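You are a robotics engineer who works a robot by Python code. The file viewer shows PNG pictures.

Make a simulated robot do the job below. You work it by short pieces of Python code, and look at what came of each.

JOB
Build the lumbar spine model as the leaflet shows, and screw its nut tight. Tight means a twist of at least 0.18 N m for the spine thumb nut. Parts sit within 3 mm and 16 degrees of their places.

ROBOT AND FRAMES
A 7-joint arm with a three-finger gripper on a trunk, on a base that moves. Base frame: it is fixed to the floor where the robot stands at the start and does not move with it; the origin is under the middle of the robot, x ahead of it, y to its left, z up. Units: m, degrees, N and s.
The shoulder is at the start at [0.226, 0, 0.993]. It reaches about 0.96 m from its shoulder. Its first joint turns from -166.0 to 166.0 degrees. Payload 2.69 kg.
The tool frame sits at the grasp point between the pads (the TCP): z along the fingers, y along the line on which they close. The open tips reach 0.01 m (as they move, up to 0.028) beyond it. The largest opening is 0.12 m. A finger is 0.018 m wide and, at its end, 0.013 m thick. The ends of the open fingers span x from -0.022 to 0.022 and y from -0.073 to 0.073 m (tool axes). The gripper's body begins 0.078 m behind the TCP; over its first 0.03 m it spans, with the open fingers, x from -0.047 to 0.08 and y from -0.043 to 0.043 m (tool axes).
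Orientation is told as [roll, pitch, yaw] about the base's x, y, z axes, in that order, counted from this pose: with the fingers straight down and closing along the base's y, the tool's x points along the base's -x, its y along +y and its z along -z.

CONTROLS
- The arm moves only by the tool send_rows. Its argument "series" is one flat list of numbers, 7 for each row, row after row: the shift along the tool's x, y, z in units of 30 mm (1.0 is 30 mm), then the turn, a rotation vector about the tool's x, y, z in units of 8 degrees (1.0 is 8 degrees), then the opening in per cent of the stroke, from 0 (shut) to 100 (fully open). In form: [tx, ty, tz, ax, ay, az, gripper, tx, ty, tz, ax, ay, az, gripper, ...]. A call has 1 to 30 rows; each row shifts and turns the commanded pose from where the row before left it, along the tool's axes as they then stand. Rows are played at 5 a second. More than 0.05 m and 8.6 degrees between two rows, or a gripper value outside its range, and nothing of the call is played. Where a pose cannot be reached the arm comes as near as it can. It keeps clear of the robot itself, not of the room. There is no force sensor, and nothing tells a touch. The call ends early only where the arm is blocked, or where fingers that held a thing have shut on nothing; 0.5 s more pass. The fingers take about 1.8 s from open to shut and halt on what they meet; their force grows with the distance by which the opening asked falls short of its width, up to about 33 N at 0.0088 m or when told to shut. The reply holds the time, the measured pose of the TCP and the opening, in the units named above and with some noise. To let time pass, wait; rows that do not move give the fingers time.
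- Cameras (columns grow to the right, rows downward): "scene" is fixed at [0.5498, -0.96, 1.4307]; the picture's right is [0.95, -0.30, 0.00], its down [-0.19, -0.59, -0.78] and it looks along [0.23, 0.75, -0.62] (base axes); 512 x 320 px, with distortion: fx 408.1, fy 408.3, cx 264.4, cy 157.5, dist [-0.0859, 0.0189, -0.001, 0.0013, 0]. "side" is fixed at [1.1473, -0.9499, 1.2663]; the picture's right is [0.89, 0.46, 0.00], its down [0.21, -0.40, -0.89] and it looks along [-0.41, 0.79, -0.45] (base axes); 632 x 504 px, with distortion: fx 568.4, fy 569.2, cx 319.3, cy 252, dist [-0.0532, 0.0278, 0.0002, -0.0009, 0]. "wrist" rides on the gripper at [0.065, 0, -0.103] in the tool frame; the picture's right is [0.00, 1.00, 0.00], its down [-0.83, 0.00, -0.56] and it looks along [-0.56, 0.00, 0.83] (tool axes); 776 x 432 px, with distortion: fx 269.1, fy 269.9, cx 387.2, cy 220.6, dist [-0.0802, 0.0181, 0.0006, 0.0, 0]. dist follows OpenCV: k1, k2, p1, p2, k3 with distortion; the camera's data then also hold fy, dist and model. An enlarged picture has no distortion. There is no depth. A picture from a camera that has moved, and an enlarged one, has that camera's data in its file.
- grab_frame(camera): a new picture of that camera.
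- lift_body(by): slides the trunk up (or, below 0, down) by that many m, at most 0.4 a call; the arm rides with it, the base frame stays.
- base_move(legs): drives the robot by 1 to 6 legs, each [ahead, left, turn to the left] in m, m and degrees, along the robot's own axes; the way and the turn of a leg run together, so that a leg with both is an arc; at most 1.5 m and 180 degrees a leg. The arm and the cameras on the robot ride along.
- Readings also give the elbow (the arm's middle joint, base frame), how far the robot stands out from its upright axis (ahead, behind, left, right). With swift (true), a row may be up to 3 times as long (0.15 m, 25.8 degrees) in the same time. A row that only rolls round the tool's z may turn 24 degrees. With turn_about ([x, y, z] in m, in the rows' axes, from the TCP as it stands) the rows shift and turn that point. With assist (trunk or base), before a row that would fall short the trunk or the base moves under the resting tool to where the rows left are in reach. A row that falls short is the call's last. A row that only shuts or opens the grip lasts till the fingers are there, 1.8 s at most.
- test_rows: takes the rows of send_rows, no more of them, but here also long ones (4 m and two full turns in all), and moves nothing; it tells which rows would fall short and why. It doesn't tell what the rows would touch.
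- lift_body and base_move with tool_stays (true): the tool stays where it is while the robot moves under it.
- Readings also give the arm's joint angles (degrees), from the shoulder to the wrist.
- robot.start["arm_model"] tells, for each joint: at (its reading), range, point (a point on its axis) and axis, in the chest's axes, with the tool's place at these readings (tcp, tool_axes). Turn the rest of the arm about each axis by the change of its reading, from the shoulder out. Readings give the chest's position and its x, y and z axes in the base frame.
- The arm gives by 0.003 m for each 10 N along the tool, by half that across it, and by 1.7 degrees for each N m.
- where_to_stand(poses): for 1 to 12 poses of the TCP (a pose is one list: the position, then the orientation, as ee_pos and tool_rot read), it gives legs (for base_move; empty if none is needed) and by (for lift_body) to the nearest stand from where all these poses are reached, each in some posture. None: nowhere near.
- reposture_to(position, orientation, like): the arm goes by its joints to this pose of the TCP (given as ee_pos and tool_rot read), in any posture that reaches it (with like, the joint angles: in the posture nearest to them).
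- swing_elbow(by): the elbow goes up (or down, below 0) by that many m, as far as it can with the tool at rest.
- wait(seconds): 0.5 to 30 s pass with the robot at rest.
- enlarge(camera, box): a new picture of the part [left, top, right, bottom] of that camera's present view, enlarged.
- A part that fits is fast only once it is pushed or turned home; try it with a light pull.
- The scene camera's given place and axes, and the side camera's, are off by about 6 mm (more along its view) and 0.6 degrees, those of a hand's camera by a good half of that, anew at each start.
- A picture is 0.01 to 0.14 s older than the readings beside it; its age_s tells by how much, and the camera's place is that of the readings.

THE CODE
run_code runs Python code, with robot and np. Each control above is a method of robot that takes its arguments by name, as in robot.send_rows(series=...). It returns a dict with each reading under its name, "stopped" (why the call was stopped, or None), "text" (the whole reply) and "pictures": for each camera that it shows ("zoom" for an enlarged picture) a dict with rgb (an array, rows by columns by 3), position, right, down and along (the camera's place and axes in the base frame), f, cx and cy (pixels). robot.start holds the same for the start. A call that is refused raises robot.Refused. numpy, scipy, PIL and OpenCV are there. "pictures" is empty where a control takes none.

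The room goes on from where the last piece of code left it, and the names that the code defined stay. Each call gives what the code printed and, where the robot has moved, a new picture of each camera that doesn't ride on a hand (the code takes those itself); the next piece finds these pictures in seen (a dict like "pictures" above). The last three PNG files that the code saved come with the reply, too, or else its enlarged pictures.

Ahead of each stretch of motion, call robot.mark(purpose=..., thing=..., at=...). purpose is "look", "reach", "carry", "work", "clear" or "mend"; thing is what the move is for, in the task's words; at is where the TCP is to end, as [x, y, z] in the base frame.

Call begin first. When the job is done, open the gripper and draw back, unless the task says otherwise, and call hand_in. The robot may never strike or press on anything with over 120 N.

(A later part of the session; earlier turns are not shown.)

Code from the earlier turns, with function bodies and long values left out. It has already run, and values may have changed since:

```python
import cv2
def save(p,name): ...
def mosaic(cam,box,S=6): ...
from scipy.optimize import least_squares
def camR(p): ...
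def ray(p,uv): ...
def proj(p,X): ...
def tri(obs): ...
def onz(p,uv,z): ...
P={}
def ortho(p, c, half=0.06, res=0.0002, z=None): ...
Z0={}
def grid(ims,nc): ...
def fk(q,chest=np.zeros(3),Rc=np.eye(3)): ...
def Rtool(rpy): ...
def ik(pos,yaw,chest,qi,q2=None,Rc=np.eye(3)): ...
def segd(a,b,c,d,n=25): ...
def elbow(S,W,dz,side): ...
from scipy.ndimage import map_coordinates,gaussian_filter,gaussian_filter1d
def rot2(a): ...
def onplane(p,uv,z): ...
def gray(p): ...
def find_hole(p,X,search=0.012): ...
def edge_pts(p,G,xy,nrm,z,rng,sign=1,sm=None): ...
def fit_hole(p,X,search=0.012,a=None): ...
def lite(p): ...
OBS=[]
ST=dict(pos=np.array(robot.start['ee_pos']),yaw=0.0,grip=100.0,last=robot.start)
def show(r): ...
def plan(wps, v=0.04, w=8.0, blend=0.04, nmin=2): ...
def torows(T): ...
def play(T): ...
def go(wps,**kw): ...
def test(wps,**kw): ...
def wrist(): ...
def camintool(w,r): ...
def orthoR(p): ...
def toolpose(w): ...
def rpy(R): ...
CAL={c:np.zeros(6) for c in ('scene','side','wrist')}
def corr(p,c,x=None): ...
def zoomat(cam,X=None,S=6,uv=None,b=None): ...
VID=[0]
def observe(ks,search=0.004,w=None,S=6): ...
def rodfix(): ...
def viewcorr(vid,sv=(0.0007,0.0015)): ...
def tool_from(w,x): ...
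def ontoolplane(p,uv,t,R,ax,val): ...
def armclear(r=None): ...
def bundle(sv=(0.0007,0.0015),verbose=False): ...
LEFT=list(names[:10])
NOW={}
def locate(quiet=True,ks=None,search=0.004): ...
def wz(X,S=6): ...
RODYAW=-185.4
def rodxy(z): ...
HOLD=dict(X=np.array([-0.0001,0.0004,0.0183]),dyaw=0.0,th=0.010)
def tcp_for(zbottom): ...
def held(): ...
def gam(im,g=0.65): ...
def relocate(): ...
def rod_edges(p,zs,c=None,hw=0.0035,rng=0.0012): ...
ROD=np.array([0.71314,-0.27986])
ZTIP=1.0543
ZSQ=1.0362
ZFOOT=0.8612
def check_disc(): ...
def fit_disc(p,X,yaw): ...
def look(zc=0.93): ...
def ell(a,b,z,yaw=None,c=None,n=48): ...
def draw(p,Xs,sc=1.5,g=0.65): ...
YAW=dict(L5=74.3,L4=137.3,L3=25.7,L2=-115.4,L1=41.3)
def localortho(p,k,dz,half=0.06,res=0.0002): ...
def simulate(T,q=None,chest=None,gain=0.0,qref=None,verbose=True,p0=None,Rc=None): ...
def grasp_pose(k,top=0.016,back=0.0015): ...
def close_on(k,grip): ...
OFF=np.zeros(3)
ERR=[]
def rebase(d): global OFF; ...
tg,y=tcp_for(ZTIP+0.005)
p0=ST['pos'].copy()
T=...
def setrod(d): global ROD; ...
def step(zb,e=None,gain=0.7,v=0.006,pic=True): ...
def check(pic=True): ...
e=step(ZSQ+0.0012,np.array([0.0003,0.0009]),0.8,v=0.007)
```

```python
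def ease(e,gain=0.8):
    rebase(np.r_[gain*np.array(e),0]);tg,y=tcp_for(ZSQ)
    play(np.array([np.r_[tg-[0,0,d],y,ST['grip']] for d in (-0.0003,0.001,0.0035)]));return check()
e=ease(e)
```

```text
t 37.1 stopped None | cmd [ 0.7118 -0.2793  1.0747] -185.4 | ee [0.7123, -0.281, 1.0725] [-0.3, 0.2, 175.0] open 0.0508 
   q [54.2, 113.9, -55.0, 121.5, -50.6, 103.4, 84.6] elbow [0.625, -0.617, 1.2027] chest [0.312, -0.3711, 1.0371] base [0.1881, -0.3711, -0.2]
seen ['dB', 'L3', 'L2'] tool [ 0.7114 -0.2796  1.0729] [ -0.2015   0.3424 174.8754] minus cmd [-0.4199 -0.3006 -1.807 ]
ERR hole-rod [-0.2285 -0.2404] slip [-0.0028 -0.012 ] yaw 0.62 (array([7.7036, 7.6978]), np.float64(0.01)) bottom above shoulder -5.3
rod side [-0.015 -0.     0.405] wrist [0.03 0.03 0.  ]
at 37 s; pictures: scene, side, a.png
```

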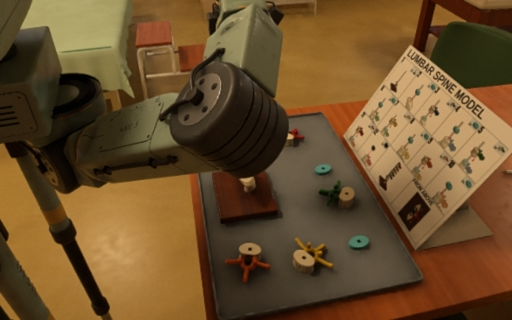

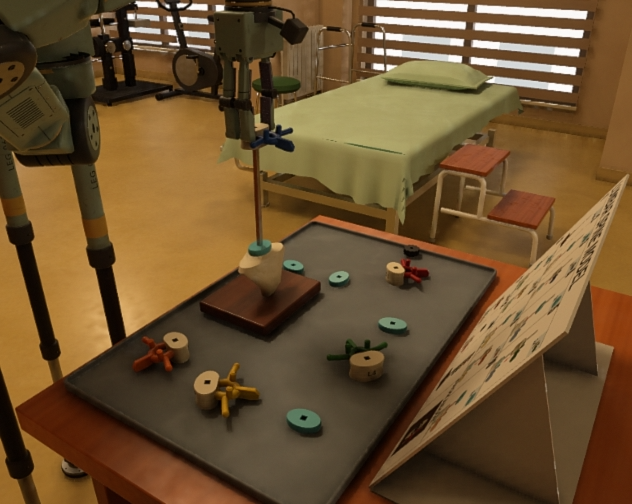

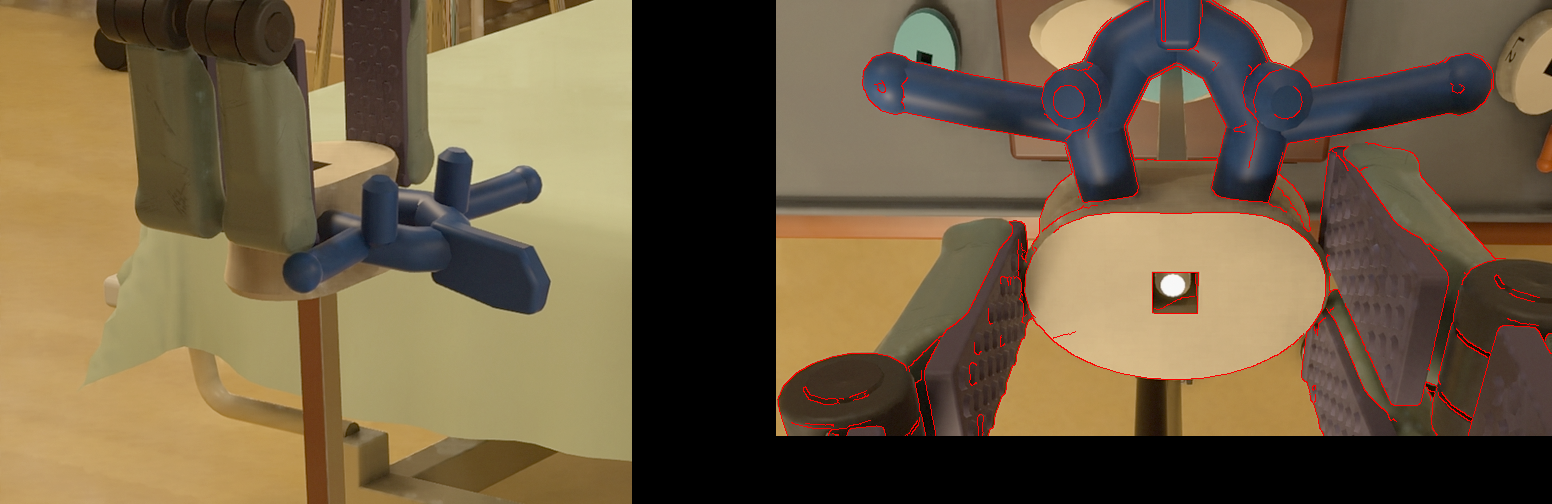

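```python
STACK=ZFOOT+0.010
SIZE=dict(L5=(0.0165,0.0250),L4=(0.016,0.0238),L3=(0.0155,0.0225),L2=(0.015,0.0212),L1=(0.0145,0.020))
def lower_release(e,thing,grip):
    global STACK
    rebase(np.r_[0.7*np.array(e),0])
    tg,y=tcp_for(STACK+0.002);tg[2]=max(tg[2],0.987)
    go([(tg,y,None)],v=0.016)
    robot.mark(purpose='clear',thing=thing,at=[float(tg[0]),float(tg[1]),float(tg[2])])
    play(np.array([np.r_[tg,y,grip]]))
    STACK+=HOLD['th']
    t,R=locate();ERR.append(('rel',(t-ST['pos']+OFF)*1000))
    zs=zoomat('side',np.r_[ROD+[0.012,0],STACK-0.015])
    zr=zoomat('side',np.r_[ROD,STACK+0.03])
    zz=STACK+np.array([0.02,0.025,0.03])
    print('rod side',rod_edges(zr,zz)[0][:,3],'wrist',rod_edges(wz(np.r_[ROD,1.02]),[1.015,1.02,1.025])[0][:,3])
    o=ortho(wz(P['tip']),P['tip'],0.006,0.00003);cv2.circle(o,(200,200),67,(255,0,0),1)
    save(np.hstack([draw(zs,[ell(*SIZE.get(HOLD['k'],(0.0147,0.02135)),STACK)]),grid([gam(NOW['w']['rgb'][:378]),o[11:389]],1)]),'a.png')
lower_release(e,'blue vertebra L5',54)
```

```text
t 39.0 stopped None | cmd [ 0.7118 -0.2793  0.987 ] -185.4 | ee [0.7123, -0.2804, 0.9873] [-0.2, 0.2, 174.7] open 0.0508 
   q [55.3, 109.0, -64.4, 130.9, -59.0, 95.2, 86.7] elbow [0.6282, -0.6303, 1.167] chest [0.312, -0.3711, 1.0371] base [0.1881, -0.3711, -0.2]
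t 39.7 stopped None | cmd [ 0.7118 -0.2793  0.987 ] -185.4 | ee [0.7123, -0.2804, 0.9873] [-0.2, 0.2, 174.7] open 0.065 
   q [55.0, 108.4, -64.2, 130.9, -59.3, 95.8, 87.0] elbow [0.6306, -0.6287, 1.1633] chest [0.312, -0.3711, 1.0375] base [0.1881, -0.3711, -0.2]
seen ['dA', 'dB', 'L3', 'L2'] tool [ 0.7121 -0.2801  0.9864] [ -0.2561   0.2262 174.5816] minus cmd [ 0.3072 -0.7458 -0.6443]
rod side [-0.015 -0.03   0.   ] wrist [0.27 0.24 0.21]
at 40 s; pictures: scene, side, a.png
```

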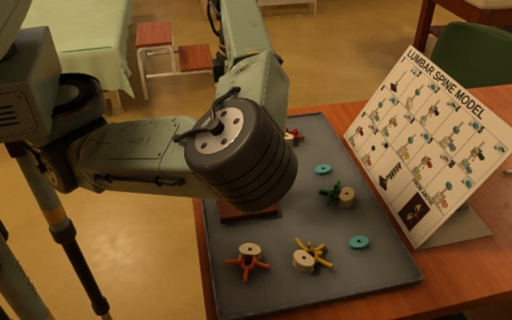

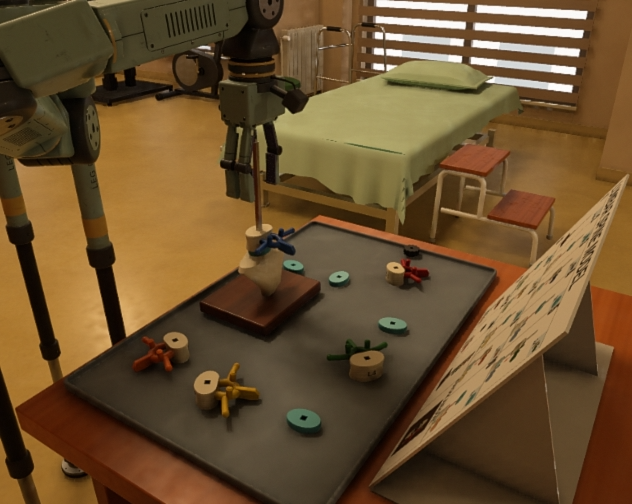

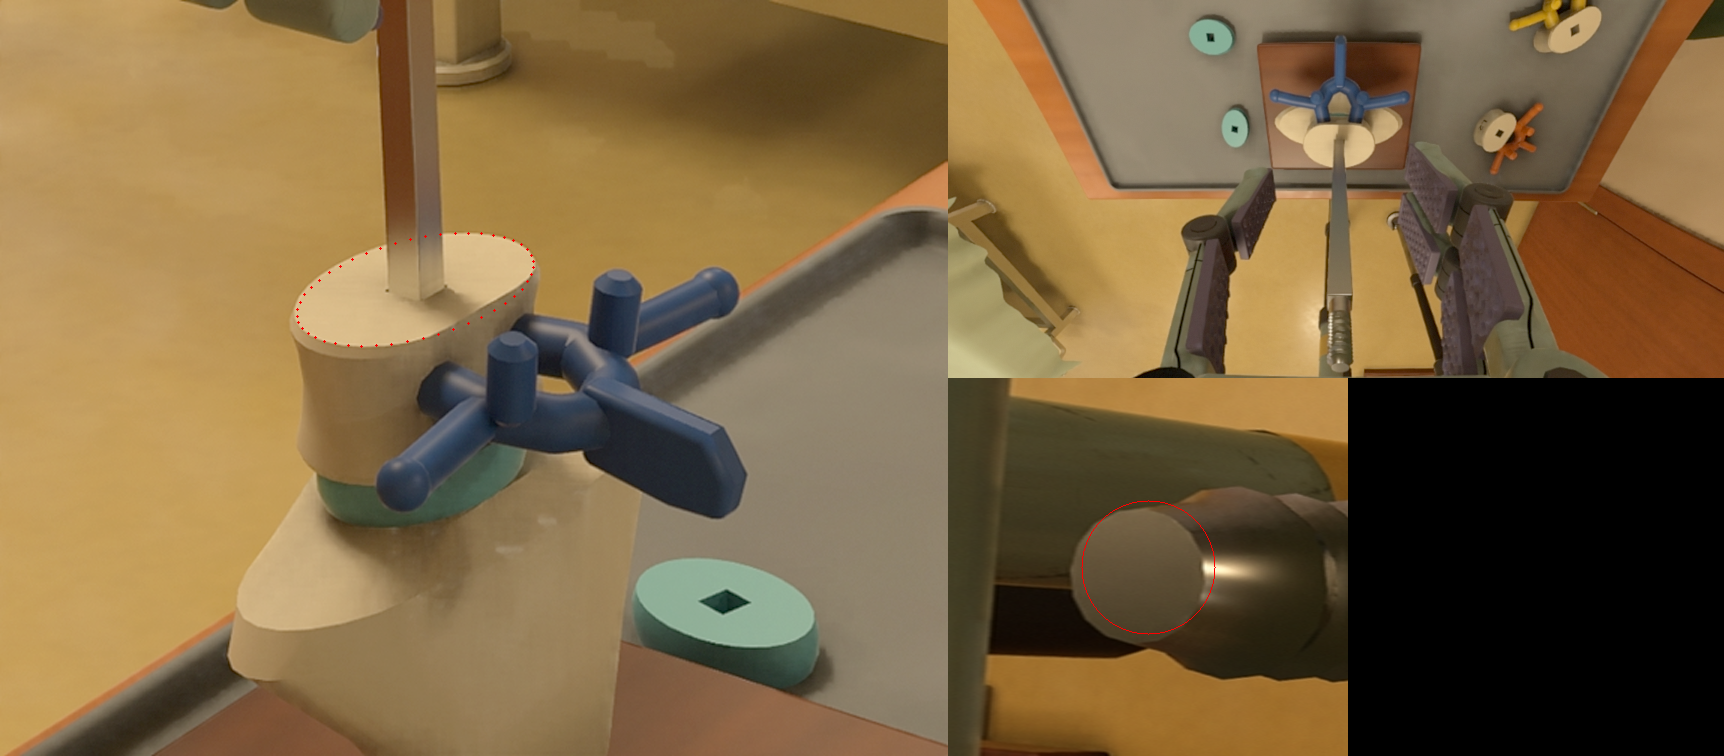

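```python
DYAW=dict(dD=9.6-270,dE=3.05-270,dA=-20.3-90,dB=-8.8-180)
TILT=[np.zeros(2)]
def torows(T):
    rows=[];p=ST['pos'];y=ST['yaw']
    for i,t in enumerate(T):
        R=Rtool([0,0,y]);a=TILT[0]/8 if i==0 else np.zeros(2)
        rows.append([float(x) for x in np.r_[R.T@(t[:3]-p)/0.03,a,-(t[3]-y)/8,t[4]]]);p=t[:3];y=t[3]
    return rows
def play(T):
    for i in range(0,len(T),30):
        C=T[i:i+30];r=robot.send_rows(series=sum(torows(C),[]));TILT[0]=np.zeros(2)
        ST.update(pos=C[-1,:3].copy(),yaw=float(C[-1,3]),grip=float(C[-1,4]));show(r)
        if r['stopped'] or 'short' in r['text']: print(r['text']);raise RuntimeError('stopped')
    return r
def soft(T):
    # a gentler landing: the last row is split into three that shrink
    a,b=T[-2],T[-1];return np.vstack([T[:-1],a+(b-a)*0.62,a+(b-a)*0.9,b])
for x in ERR: print(x)
print(OFF)
rebase(-OFF*0.6)
TILT[0]=np.array([-0.2,-0.2])
g,gy=grasp_pose('dD',0.0183,0.0)
robot.mark(purpose='reach',thing='second disc',at=[float(x) for x in g])
T=soft(plan([([0.80,-0.285,0.992],-186,50),([g[0],g[1],0.87],gy,None),(g+[0,0,0.004],gy,None)],blend=0.04));o=simulate(T)
play(T);t,R=locate();print('part in tool',R.T@(P['dD']-t))
save(gam(grid([zoomat('side',P['dD'],S=6)['rgb'],wz(P['dD'],3)['rgb']],2)),'a.png')
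```

```text
('L5', array([-1.3352,  2.1762, -0.3674]))
('L5', array([-0.1541,  1.939 , -0.3495]))
('L5', array([-0.5076,  1.0872, -0.6955]))
('L5', array([-0.7492,  0.9778, -1.807 ]))
('rel', array([-0.1821,  0.3644, -0.6443]))
[-0.0005  0.0011  0.    ]
end q [  34.   101.5 -101.    96.7  -79.6   78.   140.7] elbow [ 0.725 -0.541  1.103] min clear [0.169 0.226] qmin [  34.  102. -101.   97.  -80.   78.   81.] qmax [ 54. 109. -66. 128. -60.  97. 141.]
t 43.4 stopped None | cmd [ 0.9296 -0.2515  0.7986] -260.4 | ee [0.9301, -0.2524, 0.7975] [0.1, 0.2, 99.5] open 0.0609 
   q [33.8, 102.3, -101.7, 96.6, -78.8, 77.4, 140.6] elbow [0.7234, -0.5405, 1.1064] chest [0.3125, -0.3701, 1.0369] base [0.1881, -0.3711, -0.2]
seen ['dA', 'dD', 'L1'] tool [ 0.9301 -0.2507  0.7969] [ 0.1664  0.1351 99.5516] minus cmd [ 0.5137  0.8312 -1.6817]
part in tool [0.0007 0.0009 0.0206]
at 43 s; pictures: scene, side, a.png
```

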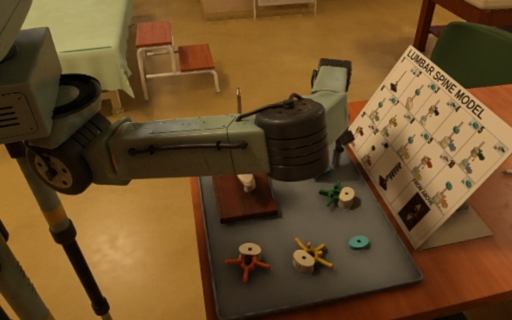

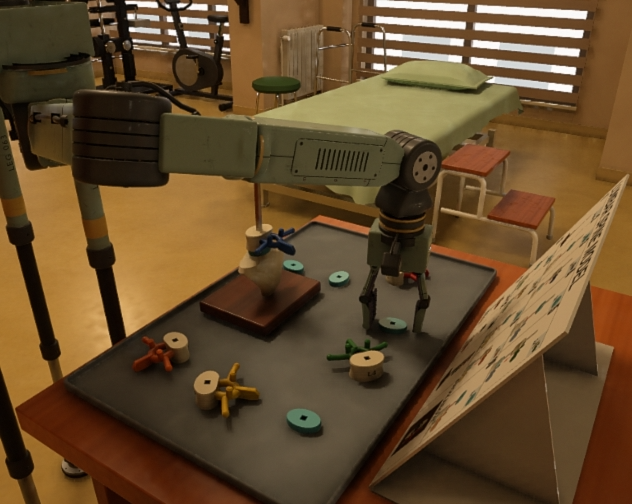

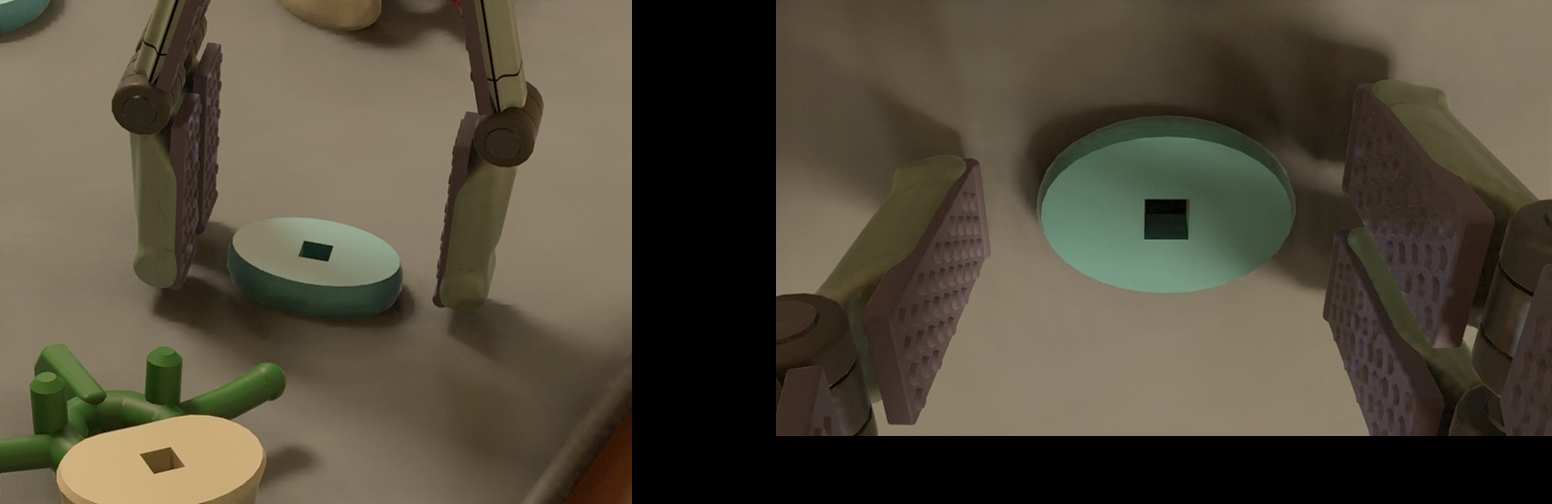

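```python
def close_on(k,grip,g=None,gy=None,pre=None):
    if g is None: T=[np.r_[ST['pos'],ST['yaw'],grip]]
    else: T=[np.r_[g,gy,ST['grip'] if pre is None else pre],np.r_[g,gy,grip]]
    play(np.array(T))
    if k in LEFT: LEFT.remove(k)
    t,R=locate()
    z=wz(P[k],5)
    if k in YAW:
        h=fit_hole(z,P[k],0.004);X=h['X'];yw=h['yaw'];print(h['size'],h['skew'],h['rms'])
    else:
        h=fit_hole(z,P[k],0.004);_,par,rms=fit_disc(z,h['X'],ST['yaw']);X=np.r_[par[:2],P[k][2]];yw=par[2];print(par[3:]*1000,rms)
    HOLD.update(X=R.T@(X-t),dyaw=(yw-rpy(R)[2]+45)%90-45,th=0.026 if k in YAW else 0.010,k=k,ax=R.T@np.array([0,0,-1.]))
    HOLD['ref']=robot.enlarge(camera='wrist',box=[258,95,518,240])['pictures']['zoom']['rgb']
    print('moved by',(X-P[k])*1000,'in tool',HOLD['X']*1000,HOLD['dyaw'])
    save(np.hstack([draw(zoomat('side',P[k],S=6),[ell(*SIZE.get(k,(0.0147,0.02135)),X[2],ST['yaw']+HOLD['dyaw'],X[:2])],1)[:436],gam(HOLD['ref'])[:436]]),'a.png')
rebase([0.0003,0.0005,-0.0007])
close_on('dD',30,g,gy,44)
```

```text
t 44.5 stopped None | cmd [ 0.9296 -0.2515  0.7946] -260.4 | ee [0.9292, -0.2555, 0.7943] [0.1, 0.2, 99.4] open 0.0446 
   q [33.9, 102.1, -102.0, 96.7, -79.1, 77.1, 140.6] elbow [0.7274, -0.5429, 1.1051] chest [0.3125, -0.3701, 1.0369] base [0.1881, -0.3711, -0.2]
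seen ['dA'] tool [ 0.9303 -0.2527  0.7943] [ 0.0629  0.1565 99.3911] minus cmd [ 0.6738 -1.1695 -0.2519]
[14.746  21.3757] 0.042292200797277385
moved by [ 0.4142 -0.195   0.    ] in tool [-1.052   0.3773 18.0457] 0.09005333467428045
at 45 s; pictures: scene, side, a.png
```

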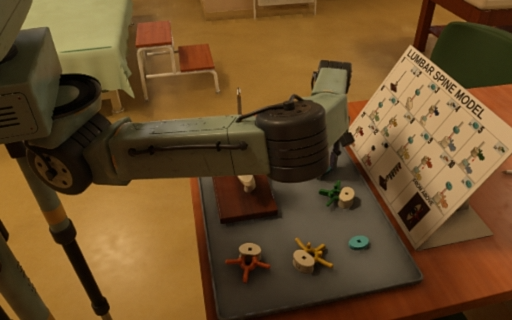

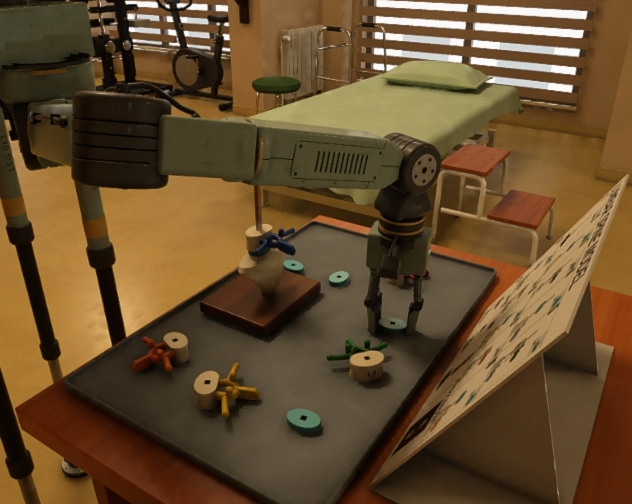

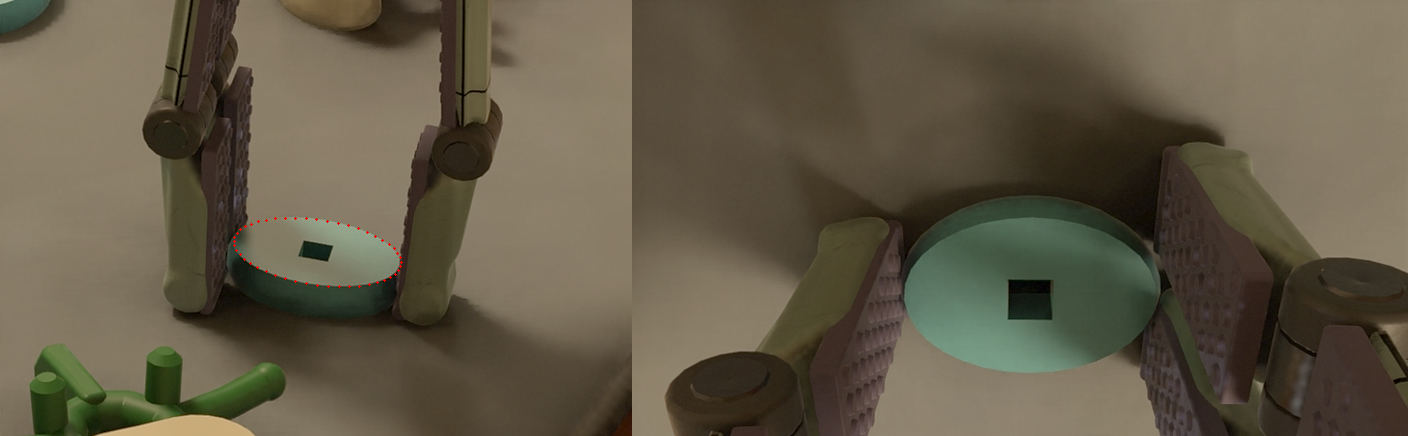

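```python
def carry(thing,via,hold=False,zend=0.987,hover=0.003):
    tg,y=tcp_for(ZTIP+hover);zt=tg[2]+0.016
    robot.mark(purpose='carry',thing=thing,at=[float(tg[0]),float(tg[1]),float(max(zend,tcp_for(STACK)[0][2]))])
    p0=ST['pos'].copy()
    T=soft(plan([([p0[0],p0[1],via[2]],None,None),([via[0],via[1],zt],y+(ST['yaw']-y)*0.12,None),([tg[0],tg[1],zt],y,None),(tg,y,None)],v=0.035))
    if hold: T=np.vstack([np.r_[p0,ST['yaw'],ST['grip']],T])
    o=simulate(T);tx=robot.test_rows(series=sum(torows(T[:30]),[]))['text'];print(len(T),tx)
    assert 'every row' in tx and o[:,10:].min()>0.066
    play(T)
def refit_disc():
    z=wz(held(),5);h=fit_hole(z,held(),0.003);_,par,rms=fit_disc(z,h['X'],RODYAW)
    X=np.r_[par[:2],held()[2]];s=0.5*(0.021365/par[4]+0.014728/par[3]);X=z['position']+(X-z['position'])*s
    new=NOW['R'].T@(X-NOW['t']);print('refit',par[3:]*1000,rms,(new-HOLD['X'])*1000);HOLD['X']=new;HOLD['dyaw']=(par[2]-rpy(NOW['R'])[2]+45)%90-45
rebase([-0.0003,-0.0005,0.0003]);print(OFF)
carry('second disc',[0.80,-0.272,0.86],hold=True)
e=check();refit_disc()
```

```text
[-0.0002  0.0004 -0.0004]
end q [ 52.7 113.6 -53.8 119.4 -50.3 106.   85.6] elbow [ 0.629 -0.61   1.2  ] min clear [0.174 0.225] qmin [  34.  102. -102.   97.  -79.   77.   84.] qmax [ 53. 116. -53. 119. -50. 107. 141.]
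17 every row is in reach
t 48.2 stopped None | cmd [ 0.7142 -0.2796  1.0853] -185.49 | ee [0.715, -0.2811, 1.0836] [-0.1, -0.2, 174.7] open 0.0446 
   q [52.8, 113.6, -54.0, 119.3, -50.3, 105.9, 85.1] elbow [0.627, -0.6119, 1.2012] chest [0.3133, -0.3703, 1.0361] base [0.1881, -0.3711, -0.2]
seen ['dA', 'dB', 'L3', 'L2'] tool [ 0.7147 -0.2802  1.0849] [ -0.0722  -0.0448 174.6537] minus cmd [ 0.5068 -0.5616 -0.485 ]
ERR hole-rod [ 0.4628 -0.5136] slip [ 0.0097 -0.0048] yaw 0.29 (array([14.7859, 21.386 ]), np.float64(0.027)) bottom above shoulder 20.62
rod side [-0.015 -0.015 -0.015] wrist [0.045 0.24  0.03 ]
refit [14.7865 21.3861] 0.025777024314966302 [ 0.1627  0.0002 -0.289 ]
at 48 s; pictures: scene, side, a.png
```

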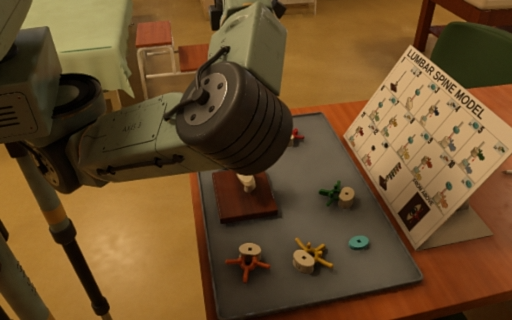

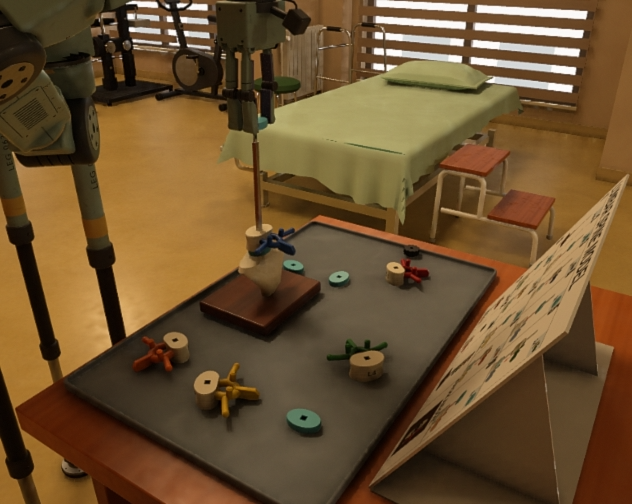

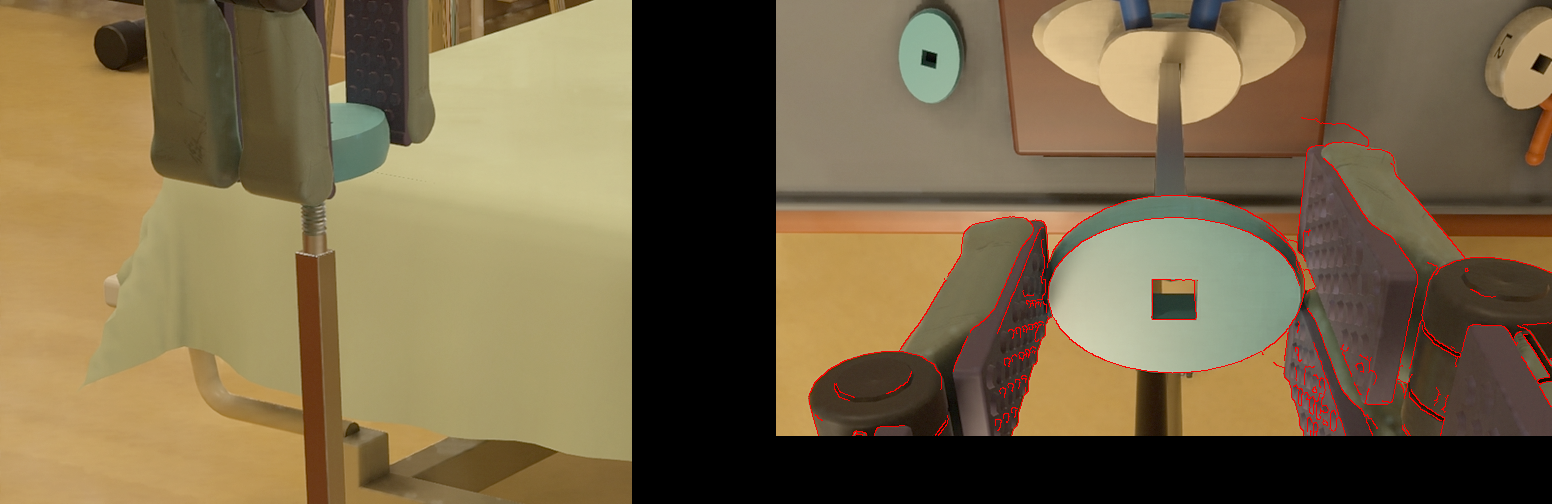

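```python
HOLD['X']=HOLD['X']-0.6*np.array([0.00016,0,-0.00029])
wc=corr(NOW['w'],'wrist',CAL['wrist']+NOW['vx'])
ZT=0.7597
LM={}
bc=lambda sx,sy:np.r_[ROD+rot2(-5.4)@[sx*0.064,sy*0.079],0.7875]
cand={'tabL':np.array([0.629,0.0966,ZT]),'tabR':onz(wc,(706,175),ZT),'trayL':onz(wc,(202,163),0.772),'trayR':onz(wc,(584,165),0.772),'b--':bc(-1,-1),'b-+':bc(-1,1),'b+-':bc(1,-1),'b++':bc(1,1)}
cand['tabR']=onz(wc,(607,176),ZT)
ims=[]
for k,X in cand.items():
    z=wz(X);o=ortho(z,X,0.02,0.0001);ims.append(gam(o));print(k,X)
save(grid(ims,4),'a.png');save(NOW['w'],'b.png')
```

```text
tabL [0.629  0.0966 0.7597]
tabR [ 0.5569 -0.6547  0.7597]
trayL [0.6445 0.0408 0.772 ]
trayR [ 0.5865 -0.5956  0.772 ]
b-- [ 0.642  -0.3525  0.7875]
b-+ [ 0.6569 -0.1952  0.7875]
b+- [ 0.7694 -0.3646  0.7875]
b++ [ 0.7843 -0.2073  0.7875]
at 48 s; pictures: a.png, b.png
```

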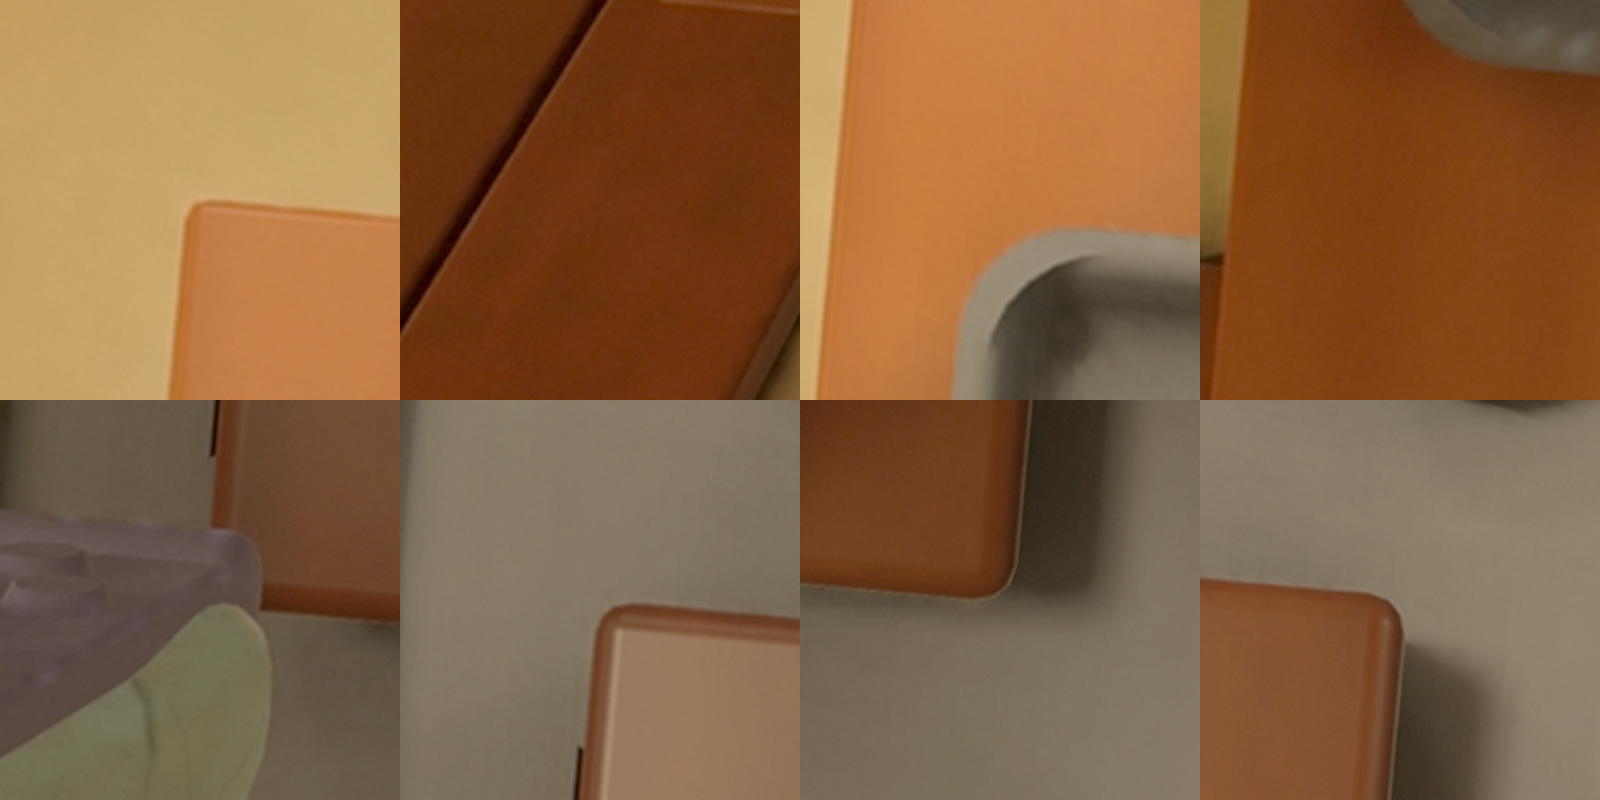

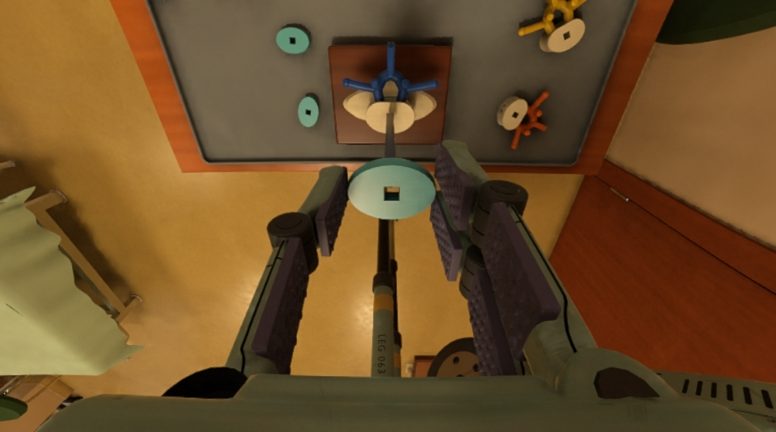

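```python
cand['trayR']=np.array([0.593,-0.580,0.772]);cand['trayL']=np.array([0.6445,0.034,0.772]);cand['tabR']=np.array([0.565,-0.635,ZT]);cand.pop('b--');cand.pop('tabR')
def gradim(im,s=2.0):
    f=gaussian_filter(np.log(im.astype(np.float32)+8),(s,s,0));gy,gx=np.gradient(f,axis=(0,1));return np.sqrt((gx**2+gy**2).sum(2)).astype(np.float32)
def match(img,T):
    m=cv2.matchTemplate(img,T,cv2.TM_CCOEFF_NORMED);_,mx,_,(x,y)=cv2.minMaxLoc(m)
    if 0<x<m.shape[1]-1 and 0<y<m.shape[0]-1:
        dx=0.5*(m[y,x-1]-m[y,x+1])/(m[y,x-1]-2*m[y,x]+m[y,x+1]);dy=0.5*(m[y-1,x]-m[y+1,x])/(m[y-1,x]-2*m[y,x]+m[y+1,x]);return np.array([x+dx,y+dy]),mx
    return np.array([x,y],float),0
for k,X in cand.items():
    P['lm'+k]=X;LM['lm'+k]=gradim(ortho(wz(X),X,0.012,0.0001))[20:-20,20:-20]
t,R=NOW['t'],NOW['R']
GB=np.array([0.0,0.043,-0.11])
def gb_ortho(t,R,half):
    z=zoomat('side',t+R@GB);res=0.0001;n=int(round(2*half/res));g_=(np.arange(n)-n/2)*res
    a,b=np.meshgrid(g_,g_);X=t+(GB+np.stack([a,0*a,b],-1))@R.T;uv=proj(z,X).astype(np.float32)
    return z,cv2.remap(z['rgb'],uv[...,0],uv[...,1],cv2.INTER_CUBIC)
z,o=gb_ortho(t,R,0.04);GBT=gradim(o)[150:-150,150:-150];save(gam(o),'b.png')
def locate_rod():
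    w=wrist();import io,contextlib
    with contextlib.redirect_stdout(io.StringIO()): observe(LEFT,w=w)
    O=[(o[2],P[o[3]],o[4],0.00012,o[3]) for o in OBS if o[0]=='wrist' and o[1]==VID[0]];nh=len(O)
    for k,Tm in LM.items():
        z=zoomat('wrist',P[k],b=w);d,sc=match(gradim(ortho(z,P[k],0.016,0.0001)),Tm)
        if sc>0.8: O.append((z['raw'],P[k],proj(z,P[k]+np.array([d[0]-60,-(d[1]-60),0])*0.0001),0.0003,k))
    t,R=tool_from(w,np.zeros(6));zs,o=gb_ortho(t,R,0.031);d,sc=match(gradim(o),GBT)
    uvs=proj(zs,t+R@(GB+np.array([d[0]-60,0,d[1]-60])*0.0001))
    def f(x,O,side):
        r=[(proj(corr(o[0],'wrist',CAL['wrist']+x),o[1])-o[2])/o[0]['f']/o[3] for o in O]+[x/np.repeat((0.0008,0.0015),3)]
        if side: tt,RR=tool_from(w,x);r.append((proj(zs,tt+RR@GB)-uvs)/zs['f']/0.0001)
        return np.concatenate(r)
    sol=lambda O,side:least_squares(f,np.zeros(6),x_scale=1e-3,loss='soft_l1',f_scale=2,args=(O,side))
    s=sol(O,sc>0.7);vx=s.x;t,R=tool_from(w,vx);NOW.update(w=w,vx=vx,t=t,R=R)
    alt=[(tool_from(w,sol(*a).x)[0]-t)*1000 for a in ((O[:nh],False),(O[nh:],sc>0.7),(O[nh:],False))]
    print('seen',[o[4] for o in O],'side',round(sc,2),'rms',np.sqrt(np.mean(s.fun**2)).round(2),'holes/lm+side/lm',*[a.round(2) for a in alt]);print('tool',t,rpy(R),'minus cmd',(t-ST['pos'])*1000)
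    return t,R
locate_tray=locate
def locate(**kw):
    if np.linalg.norm(ST['pos'][:2]-ROD)<0.01 and abs(ST['yaw']-RODYAW)<4 and ST['pos'][2]>1.03: return locate_rod()
    return locate_tray(**kw)
e=step(ZSQ+0.0013,np.array([0.0005,-0.0005]),0.6,v=0.007)
```

```text
t 49.4 stopped None | cmd [ 0.7142 -0.2796  1.0654] -185.64 | ee [0.7154, -0.2802, 1.0644] [0.0, -0.1, 174.7] open 0.0446 
   q [52.7, 111.7, -55.4, 121.7, -52.1, 104.7, 86.1] elbow [0.6338, -0.6142, 1.1878] chest [0.3133, -0.3703, 1.0362] base [0.1881, -0.3711, -0.2]
seen ['dA', 'dB', 'L3', 'L2', 'lmtabL', 'lmtrayL', 'lmtrayR', 'lmb-+', 'lmb+-', 'lmb++'] side 0.75 rms 0.78 holes/lm+side/lm [ 0.07 -0.12 -0.01] [-0.08  0.12  0.12] [ 0.09 -0.   -0.07]
tool [ 0.7143 -0.2794  1.066 ] [ -0.0237  -0.0121 174.6139] minus cmd [0.1099 0.1912 0.5268]
ERR hole-rod [0.0802 0.2123] slip [ 0.0156 -0.0109] yaw 0.21 (array([14.7664, 21.3572]), np.float64(0.025)) bottom above shoulder 1.83
rod side [-0.015 -0.015 -0.03 ] wrist [0.03  0.015 0.03 ]
at 49 s; pictures: scene, side, b.png, a.png
```

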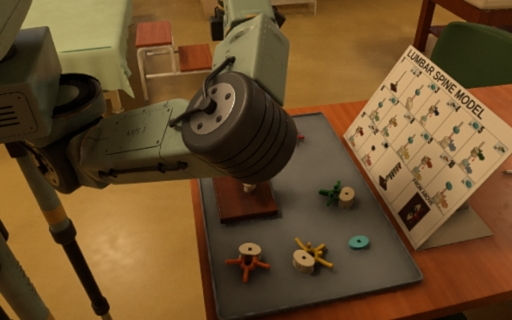

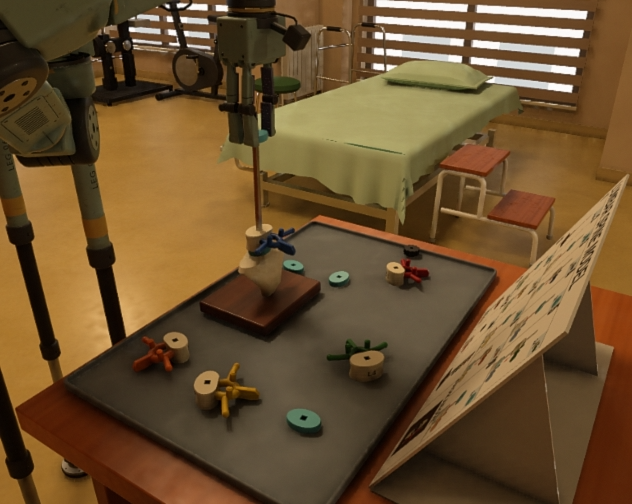

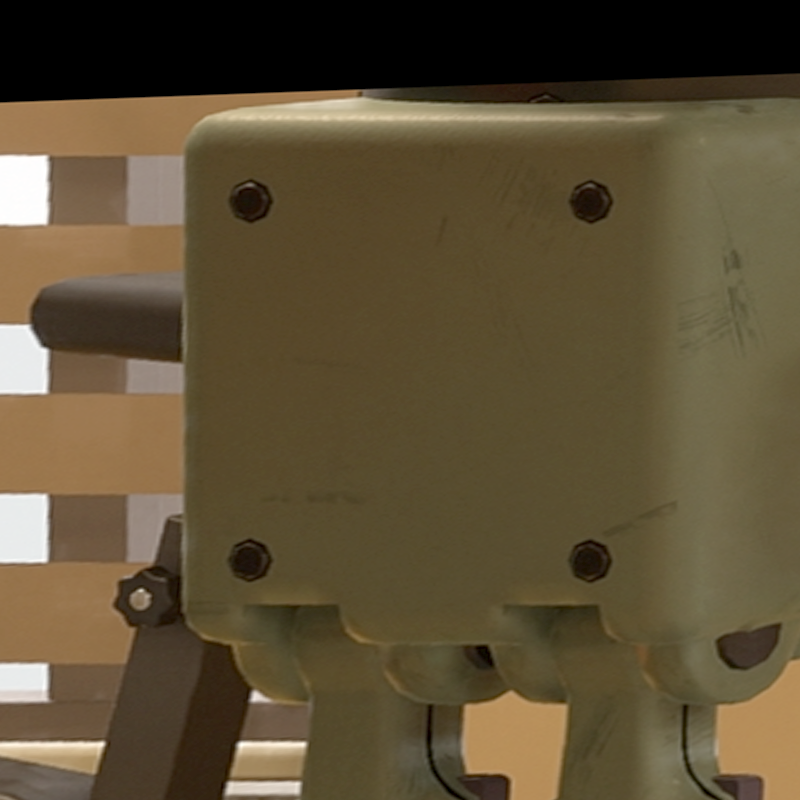

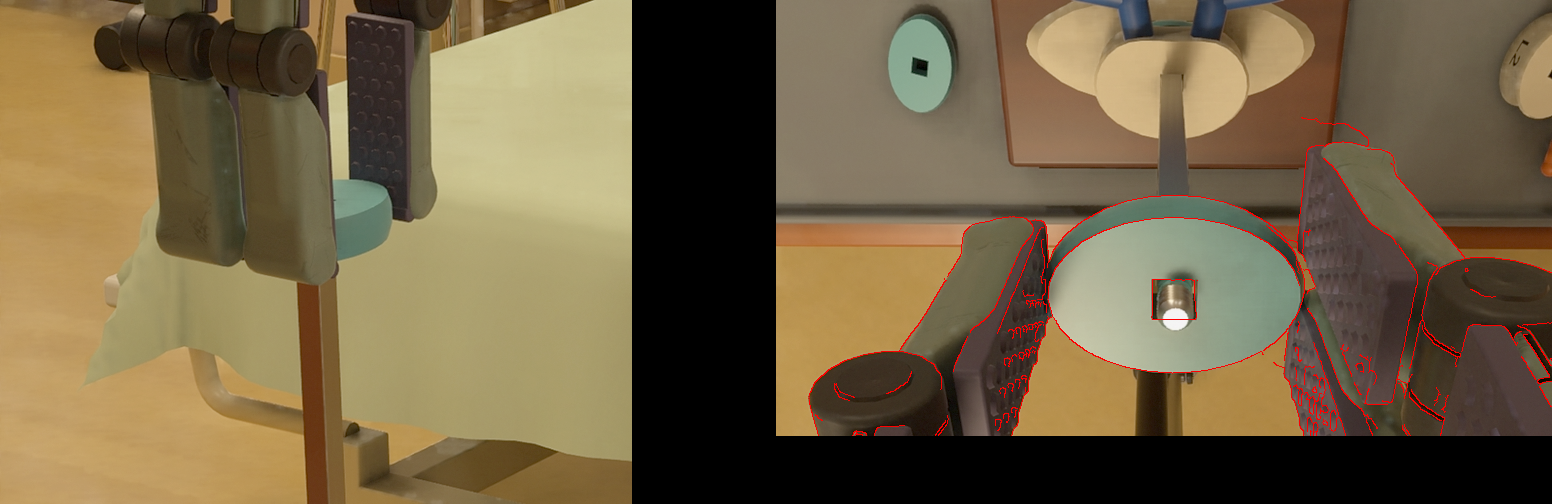

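```python
GBT0=GBT;GBT=GBT0[10:450,60:480].copy()
_match=match
def match(img,T):
    d,s=_match(img,T)
    return (d-[60,10],s) if T is GBT else (d,s)
e=ease(e,0.5)
def on_square(): return held()[2]-HOLD['th']<ZSQ-0.0025
print(on_square())
```

```text
t 50.3 stopped None | cmd [ 0.7142 -0.2796  1.0606] -185.64 | ee [0.7154, -0.2819, 1.0621] [-0.1, -0.2, 174.7] open 0.0446 
   q [52.8, 111.3, -55.8, 122.3, -52.5, 104.2, 86.2] elbow [0.6331, -0.6154, 1.1848] chest [0.3133, -0.3703, 1.0362] base [0.1881, -0.3711, -0.2]
seen ['dA', 'dB', 'L3', 'L2', 'lmtabL', 'lmtrayL', 'lmtrayR', 'lmb-+', 'lmb+-', 'lmb++'] side 0.94 rms 0.66 holes/lm+side/lm [ 0.17 -0.03  0.06] [ 0.03 -0.05 -0.04] [ 0.14  0.03 -0.01]
tool [ 0.7142 -0.2799  1.061 ] [ -0.1022  -0.0291 174.607 ] minus cmd [ 0.0562 -0.2773  0.3835]
ERR hole-rod [ 0.0217 -0.2172] slip [0.0181 0.0053] yaw 0.26 (array([14.7698, 21.3532]), np.float64(0.028)) bottom above shoulder -3.12
rod side [-0.015 -0.03   0.   ] wrist [-0.12  0.03 -0.03]
True
at 50 s; pictures: scene, side, a.png
```

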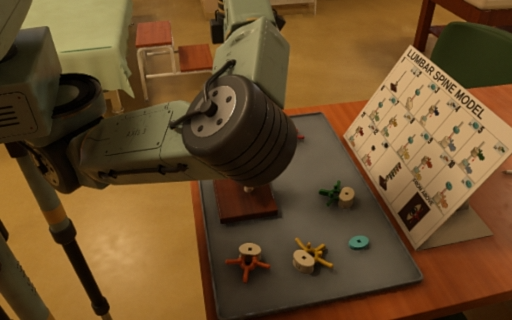

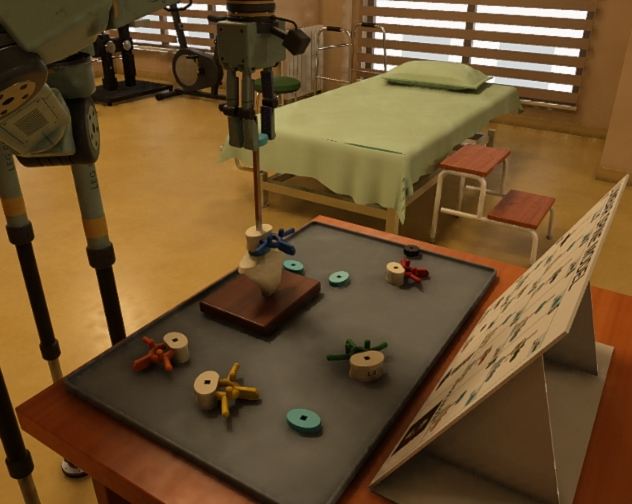

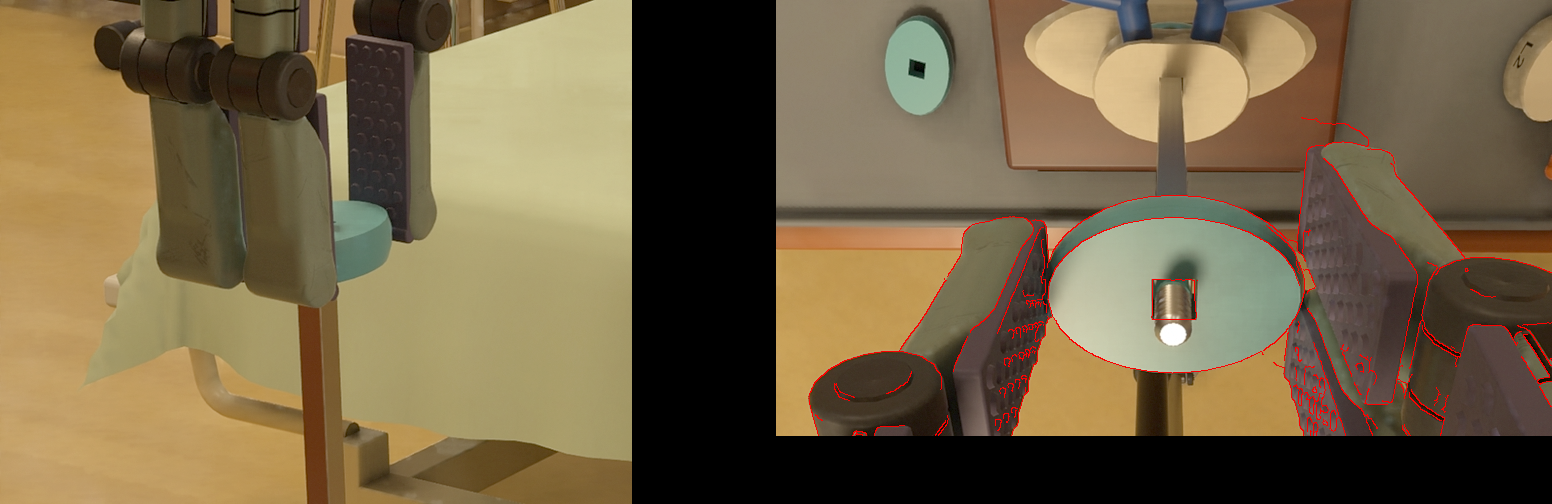

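```python
lower_release(e,'second disc',52)
OFFROD=OFF.copy();print(OFFROD)
save(grid([localortho(corr(Z0[k]['scene'],'scene'),k,-0.009) for k in ('L4','L3','L2','L1')],4)[::2,::2],'b.png')
```

```text
t 52.1 stopped None | cmd [ 0.7142 -0.2796  0.987 ] -185.64 | ee [0.7142, -0.2798, 0.9862] [0.1, -0.2, 174.6] open 0.0446 
   q [53.6, 107.1, -63.9, 130.2, -59.8, 97.7, 87.7] elbow [0.6394, -0.6284, 1.1569] chest [0.3133, -0.3705, 1.0362] base [0.1881, -0.3712, -0.2]
t 52.8 stopped None | cmd [ 0.7142 -0.2796  0.987 ] -185.64 | ee [0.7148, -0.2794, 0.9868] [0.1, -0.2, 174.6] open 0.062 
   q [53.7, 107.1, -63.9, 130.4, -59.7, 97.6, 87.9] elbow [0.6375, -0.6286, 1.1566] chest [0.3133, -0.3703, 1.0362] base [0.1881, -0.3711, -0.2]
seen ['dA', 'dB', 'L3', 'L2'] tool [ 0.7132 -0.2787  0.9871] [  0.0787  -0.0753 174.6282] minus cmd [-0.9435  0.9517  0.0609]
rod side [0.105 0.09  0.09 ] wrist [0.015 0.015 0.015]
[ 0.0002  0.0001 -0.0004]
at 53 s; pictures: scene, side, a.png, b.png
```

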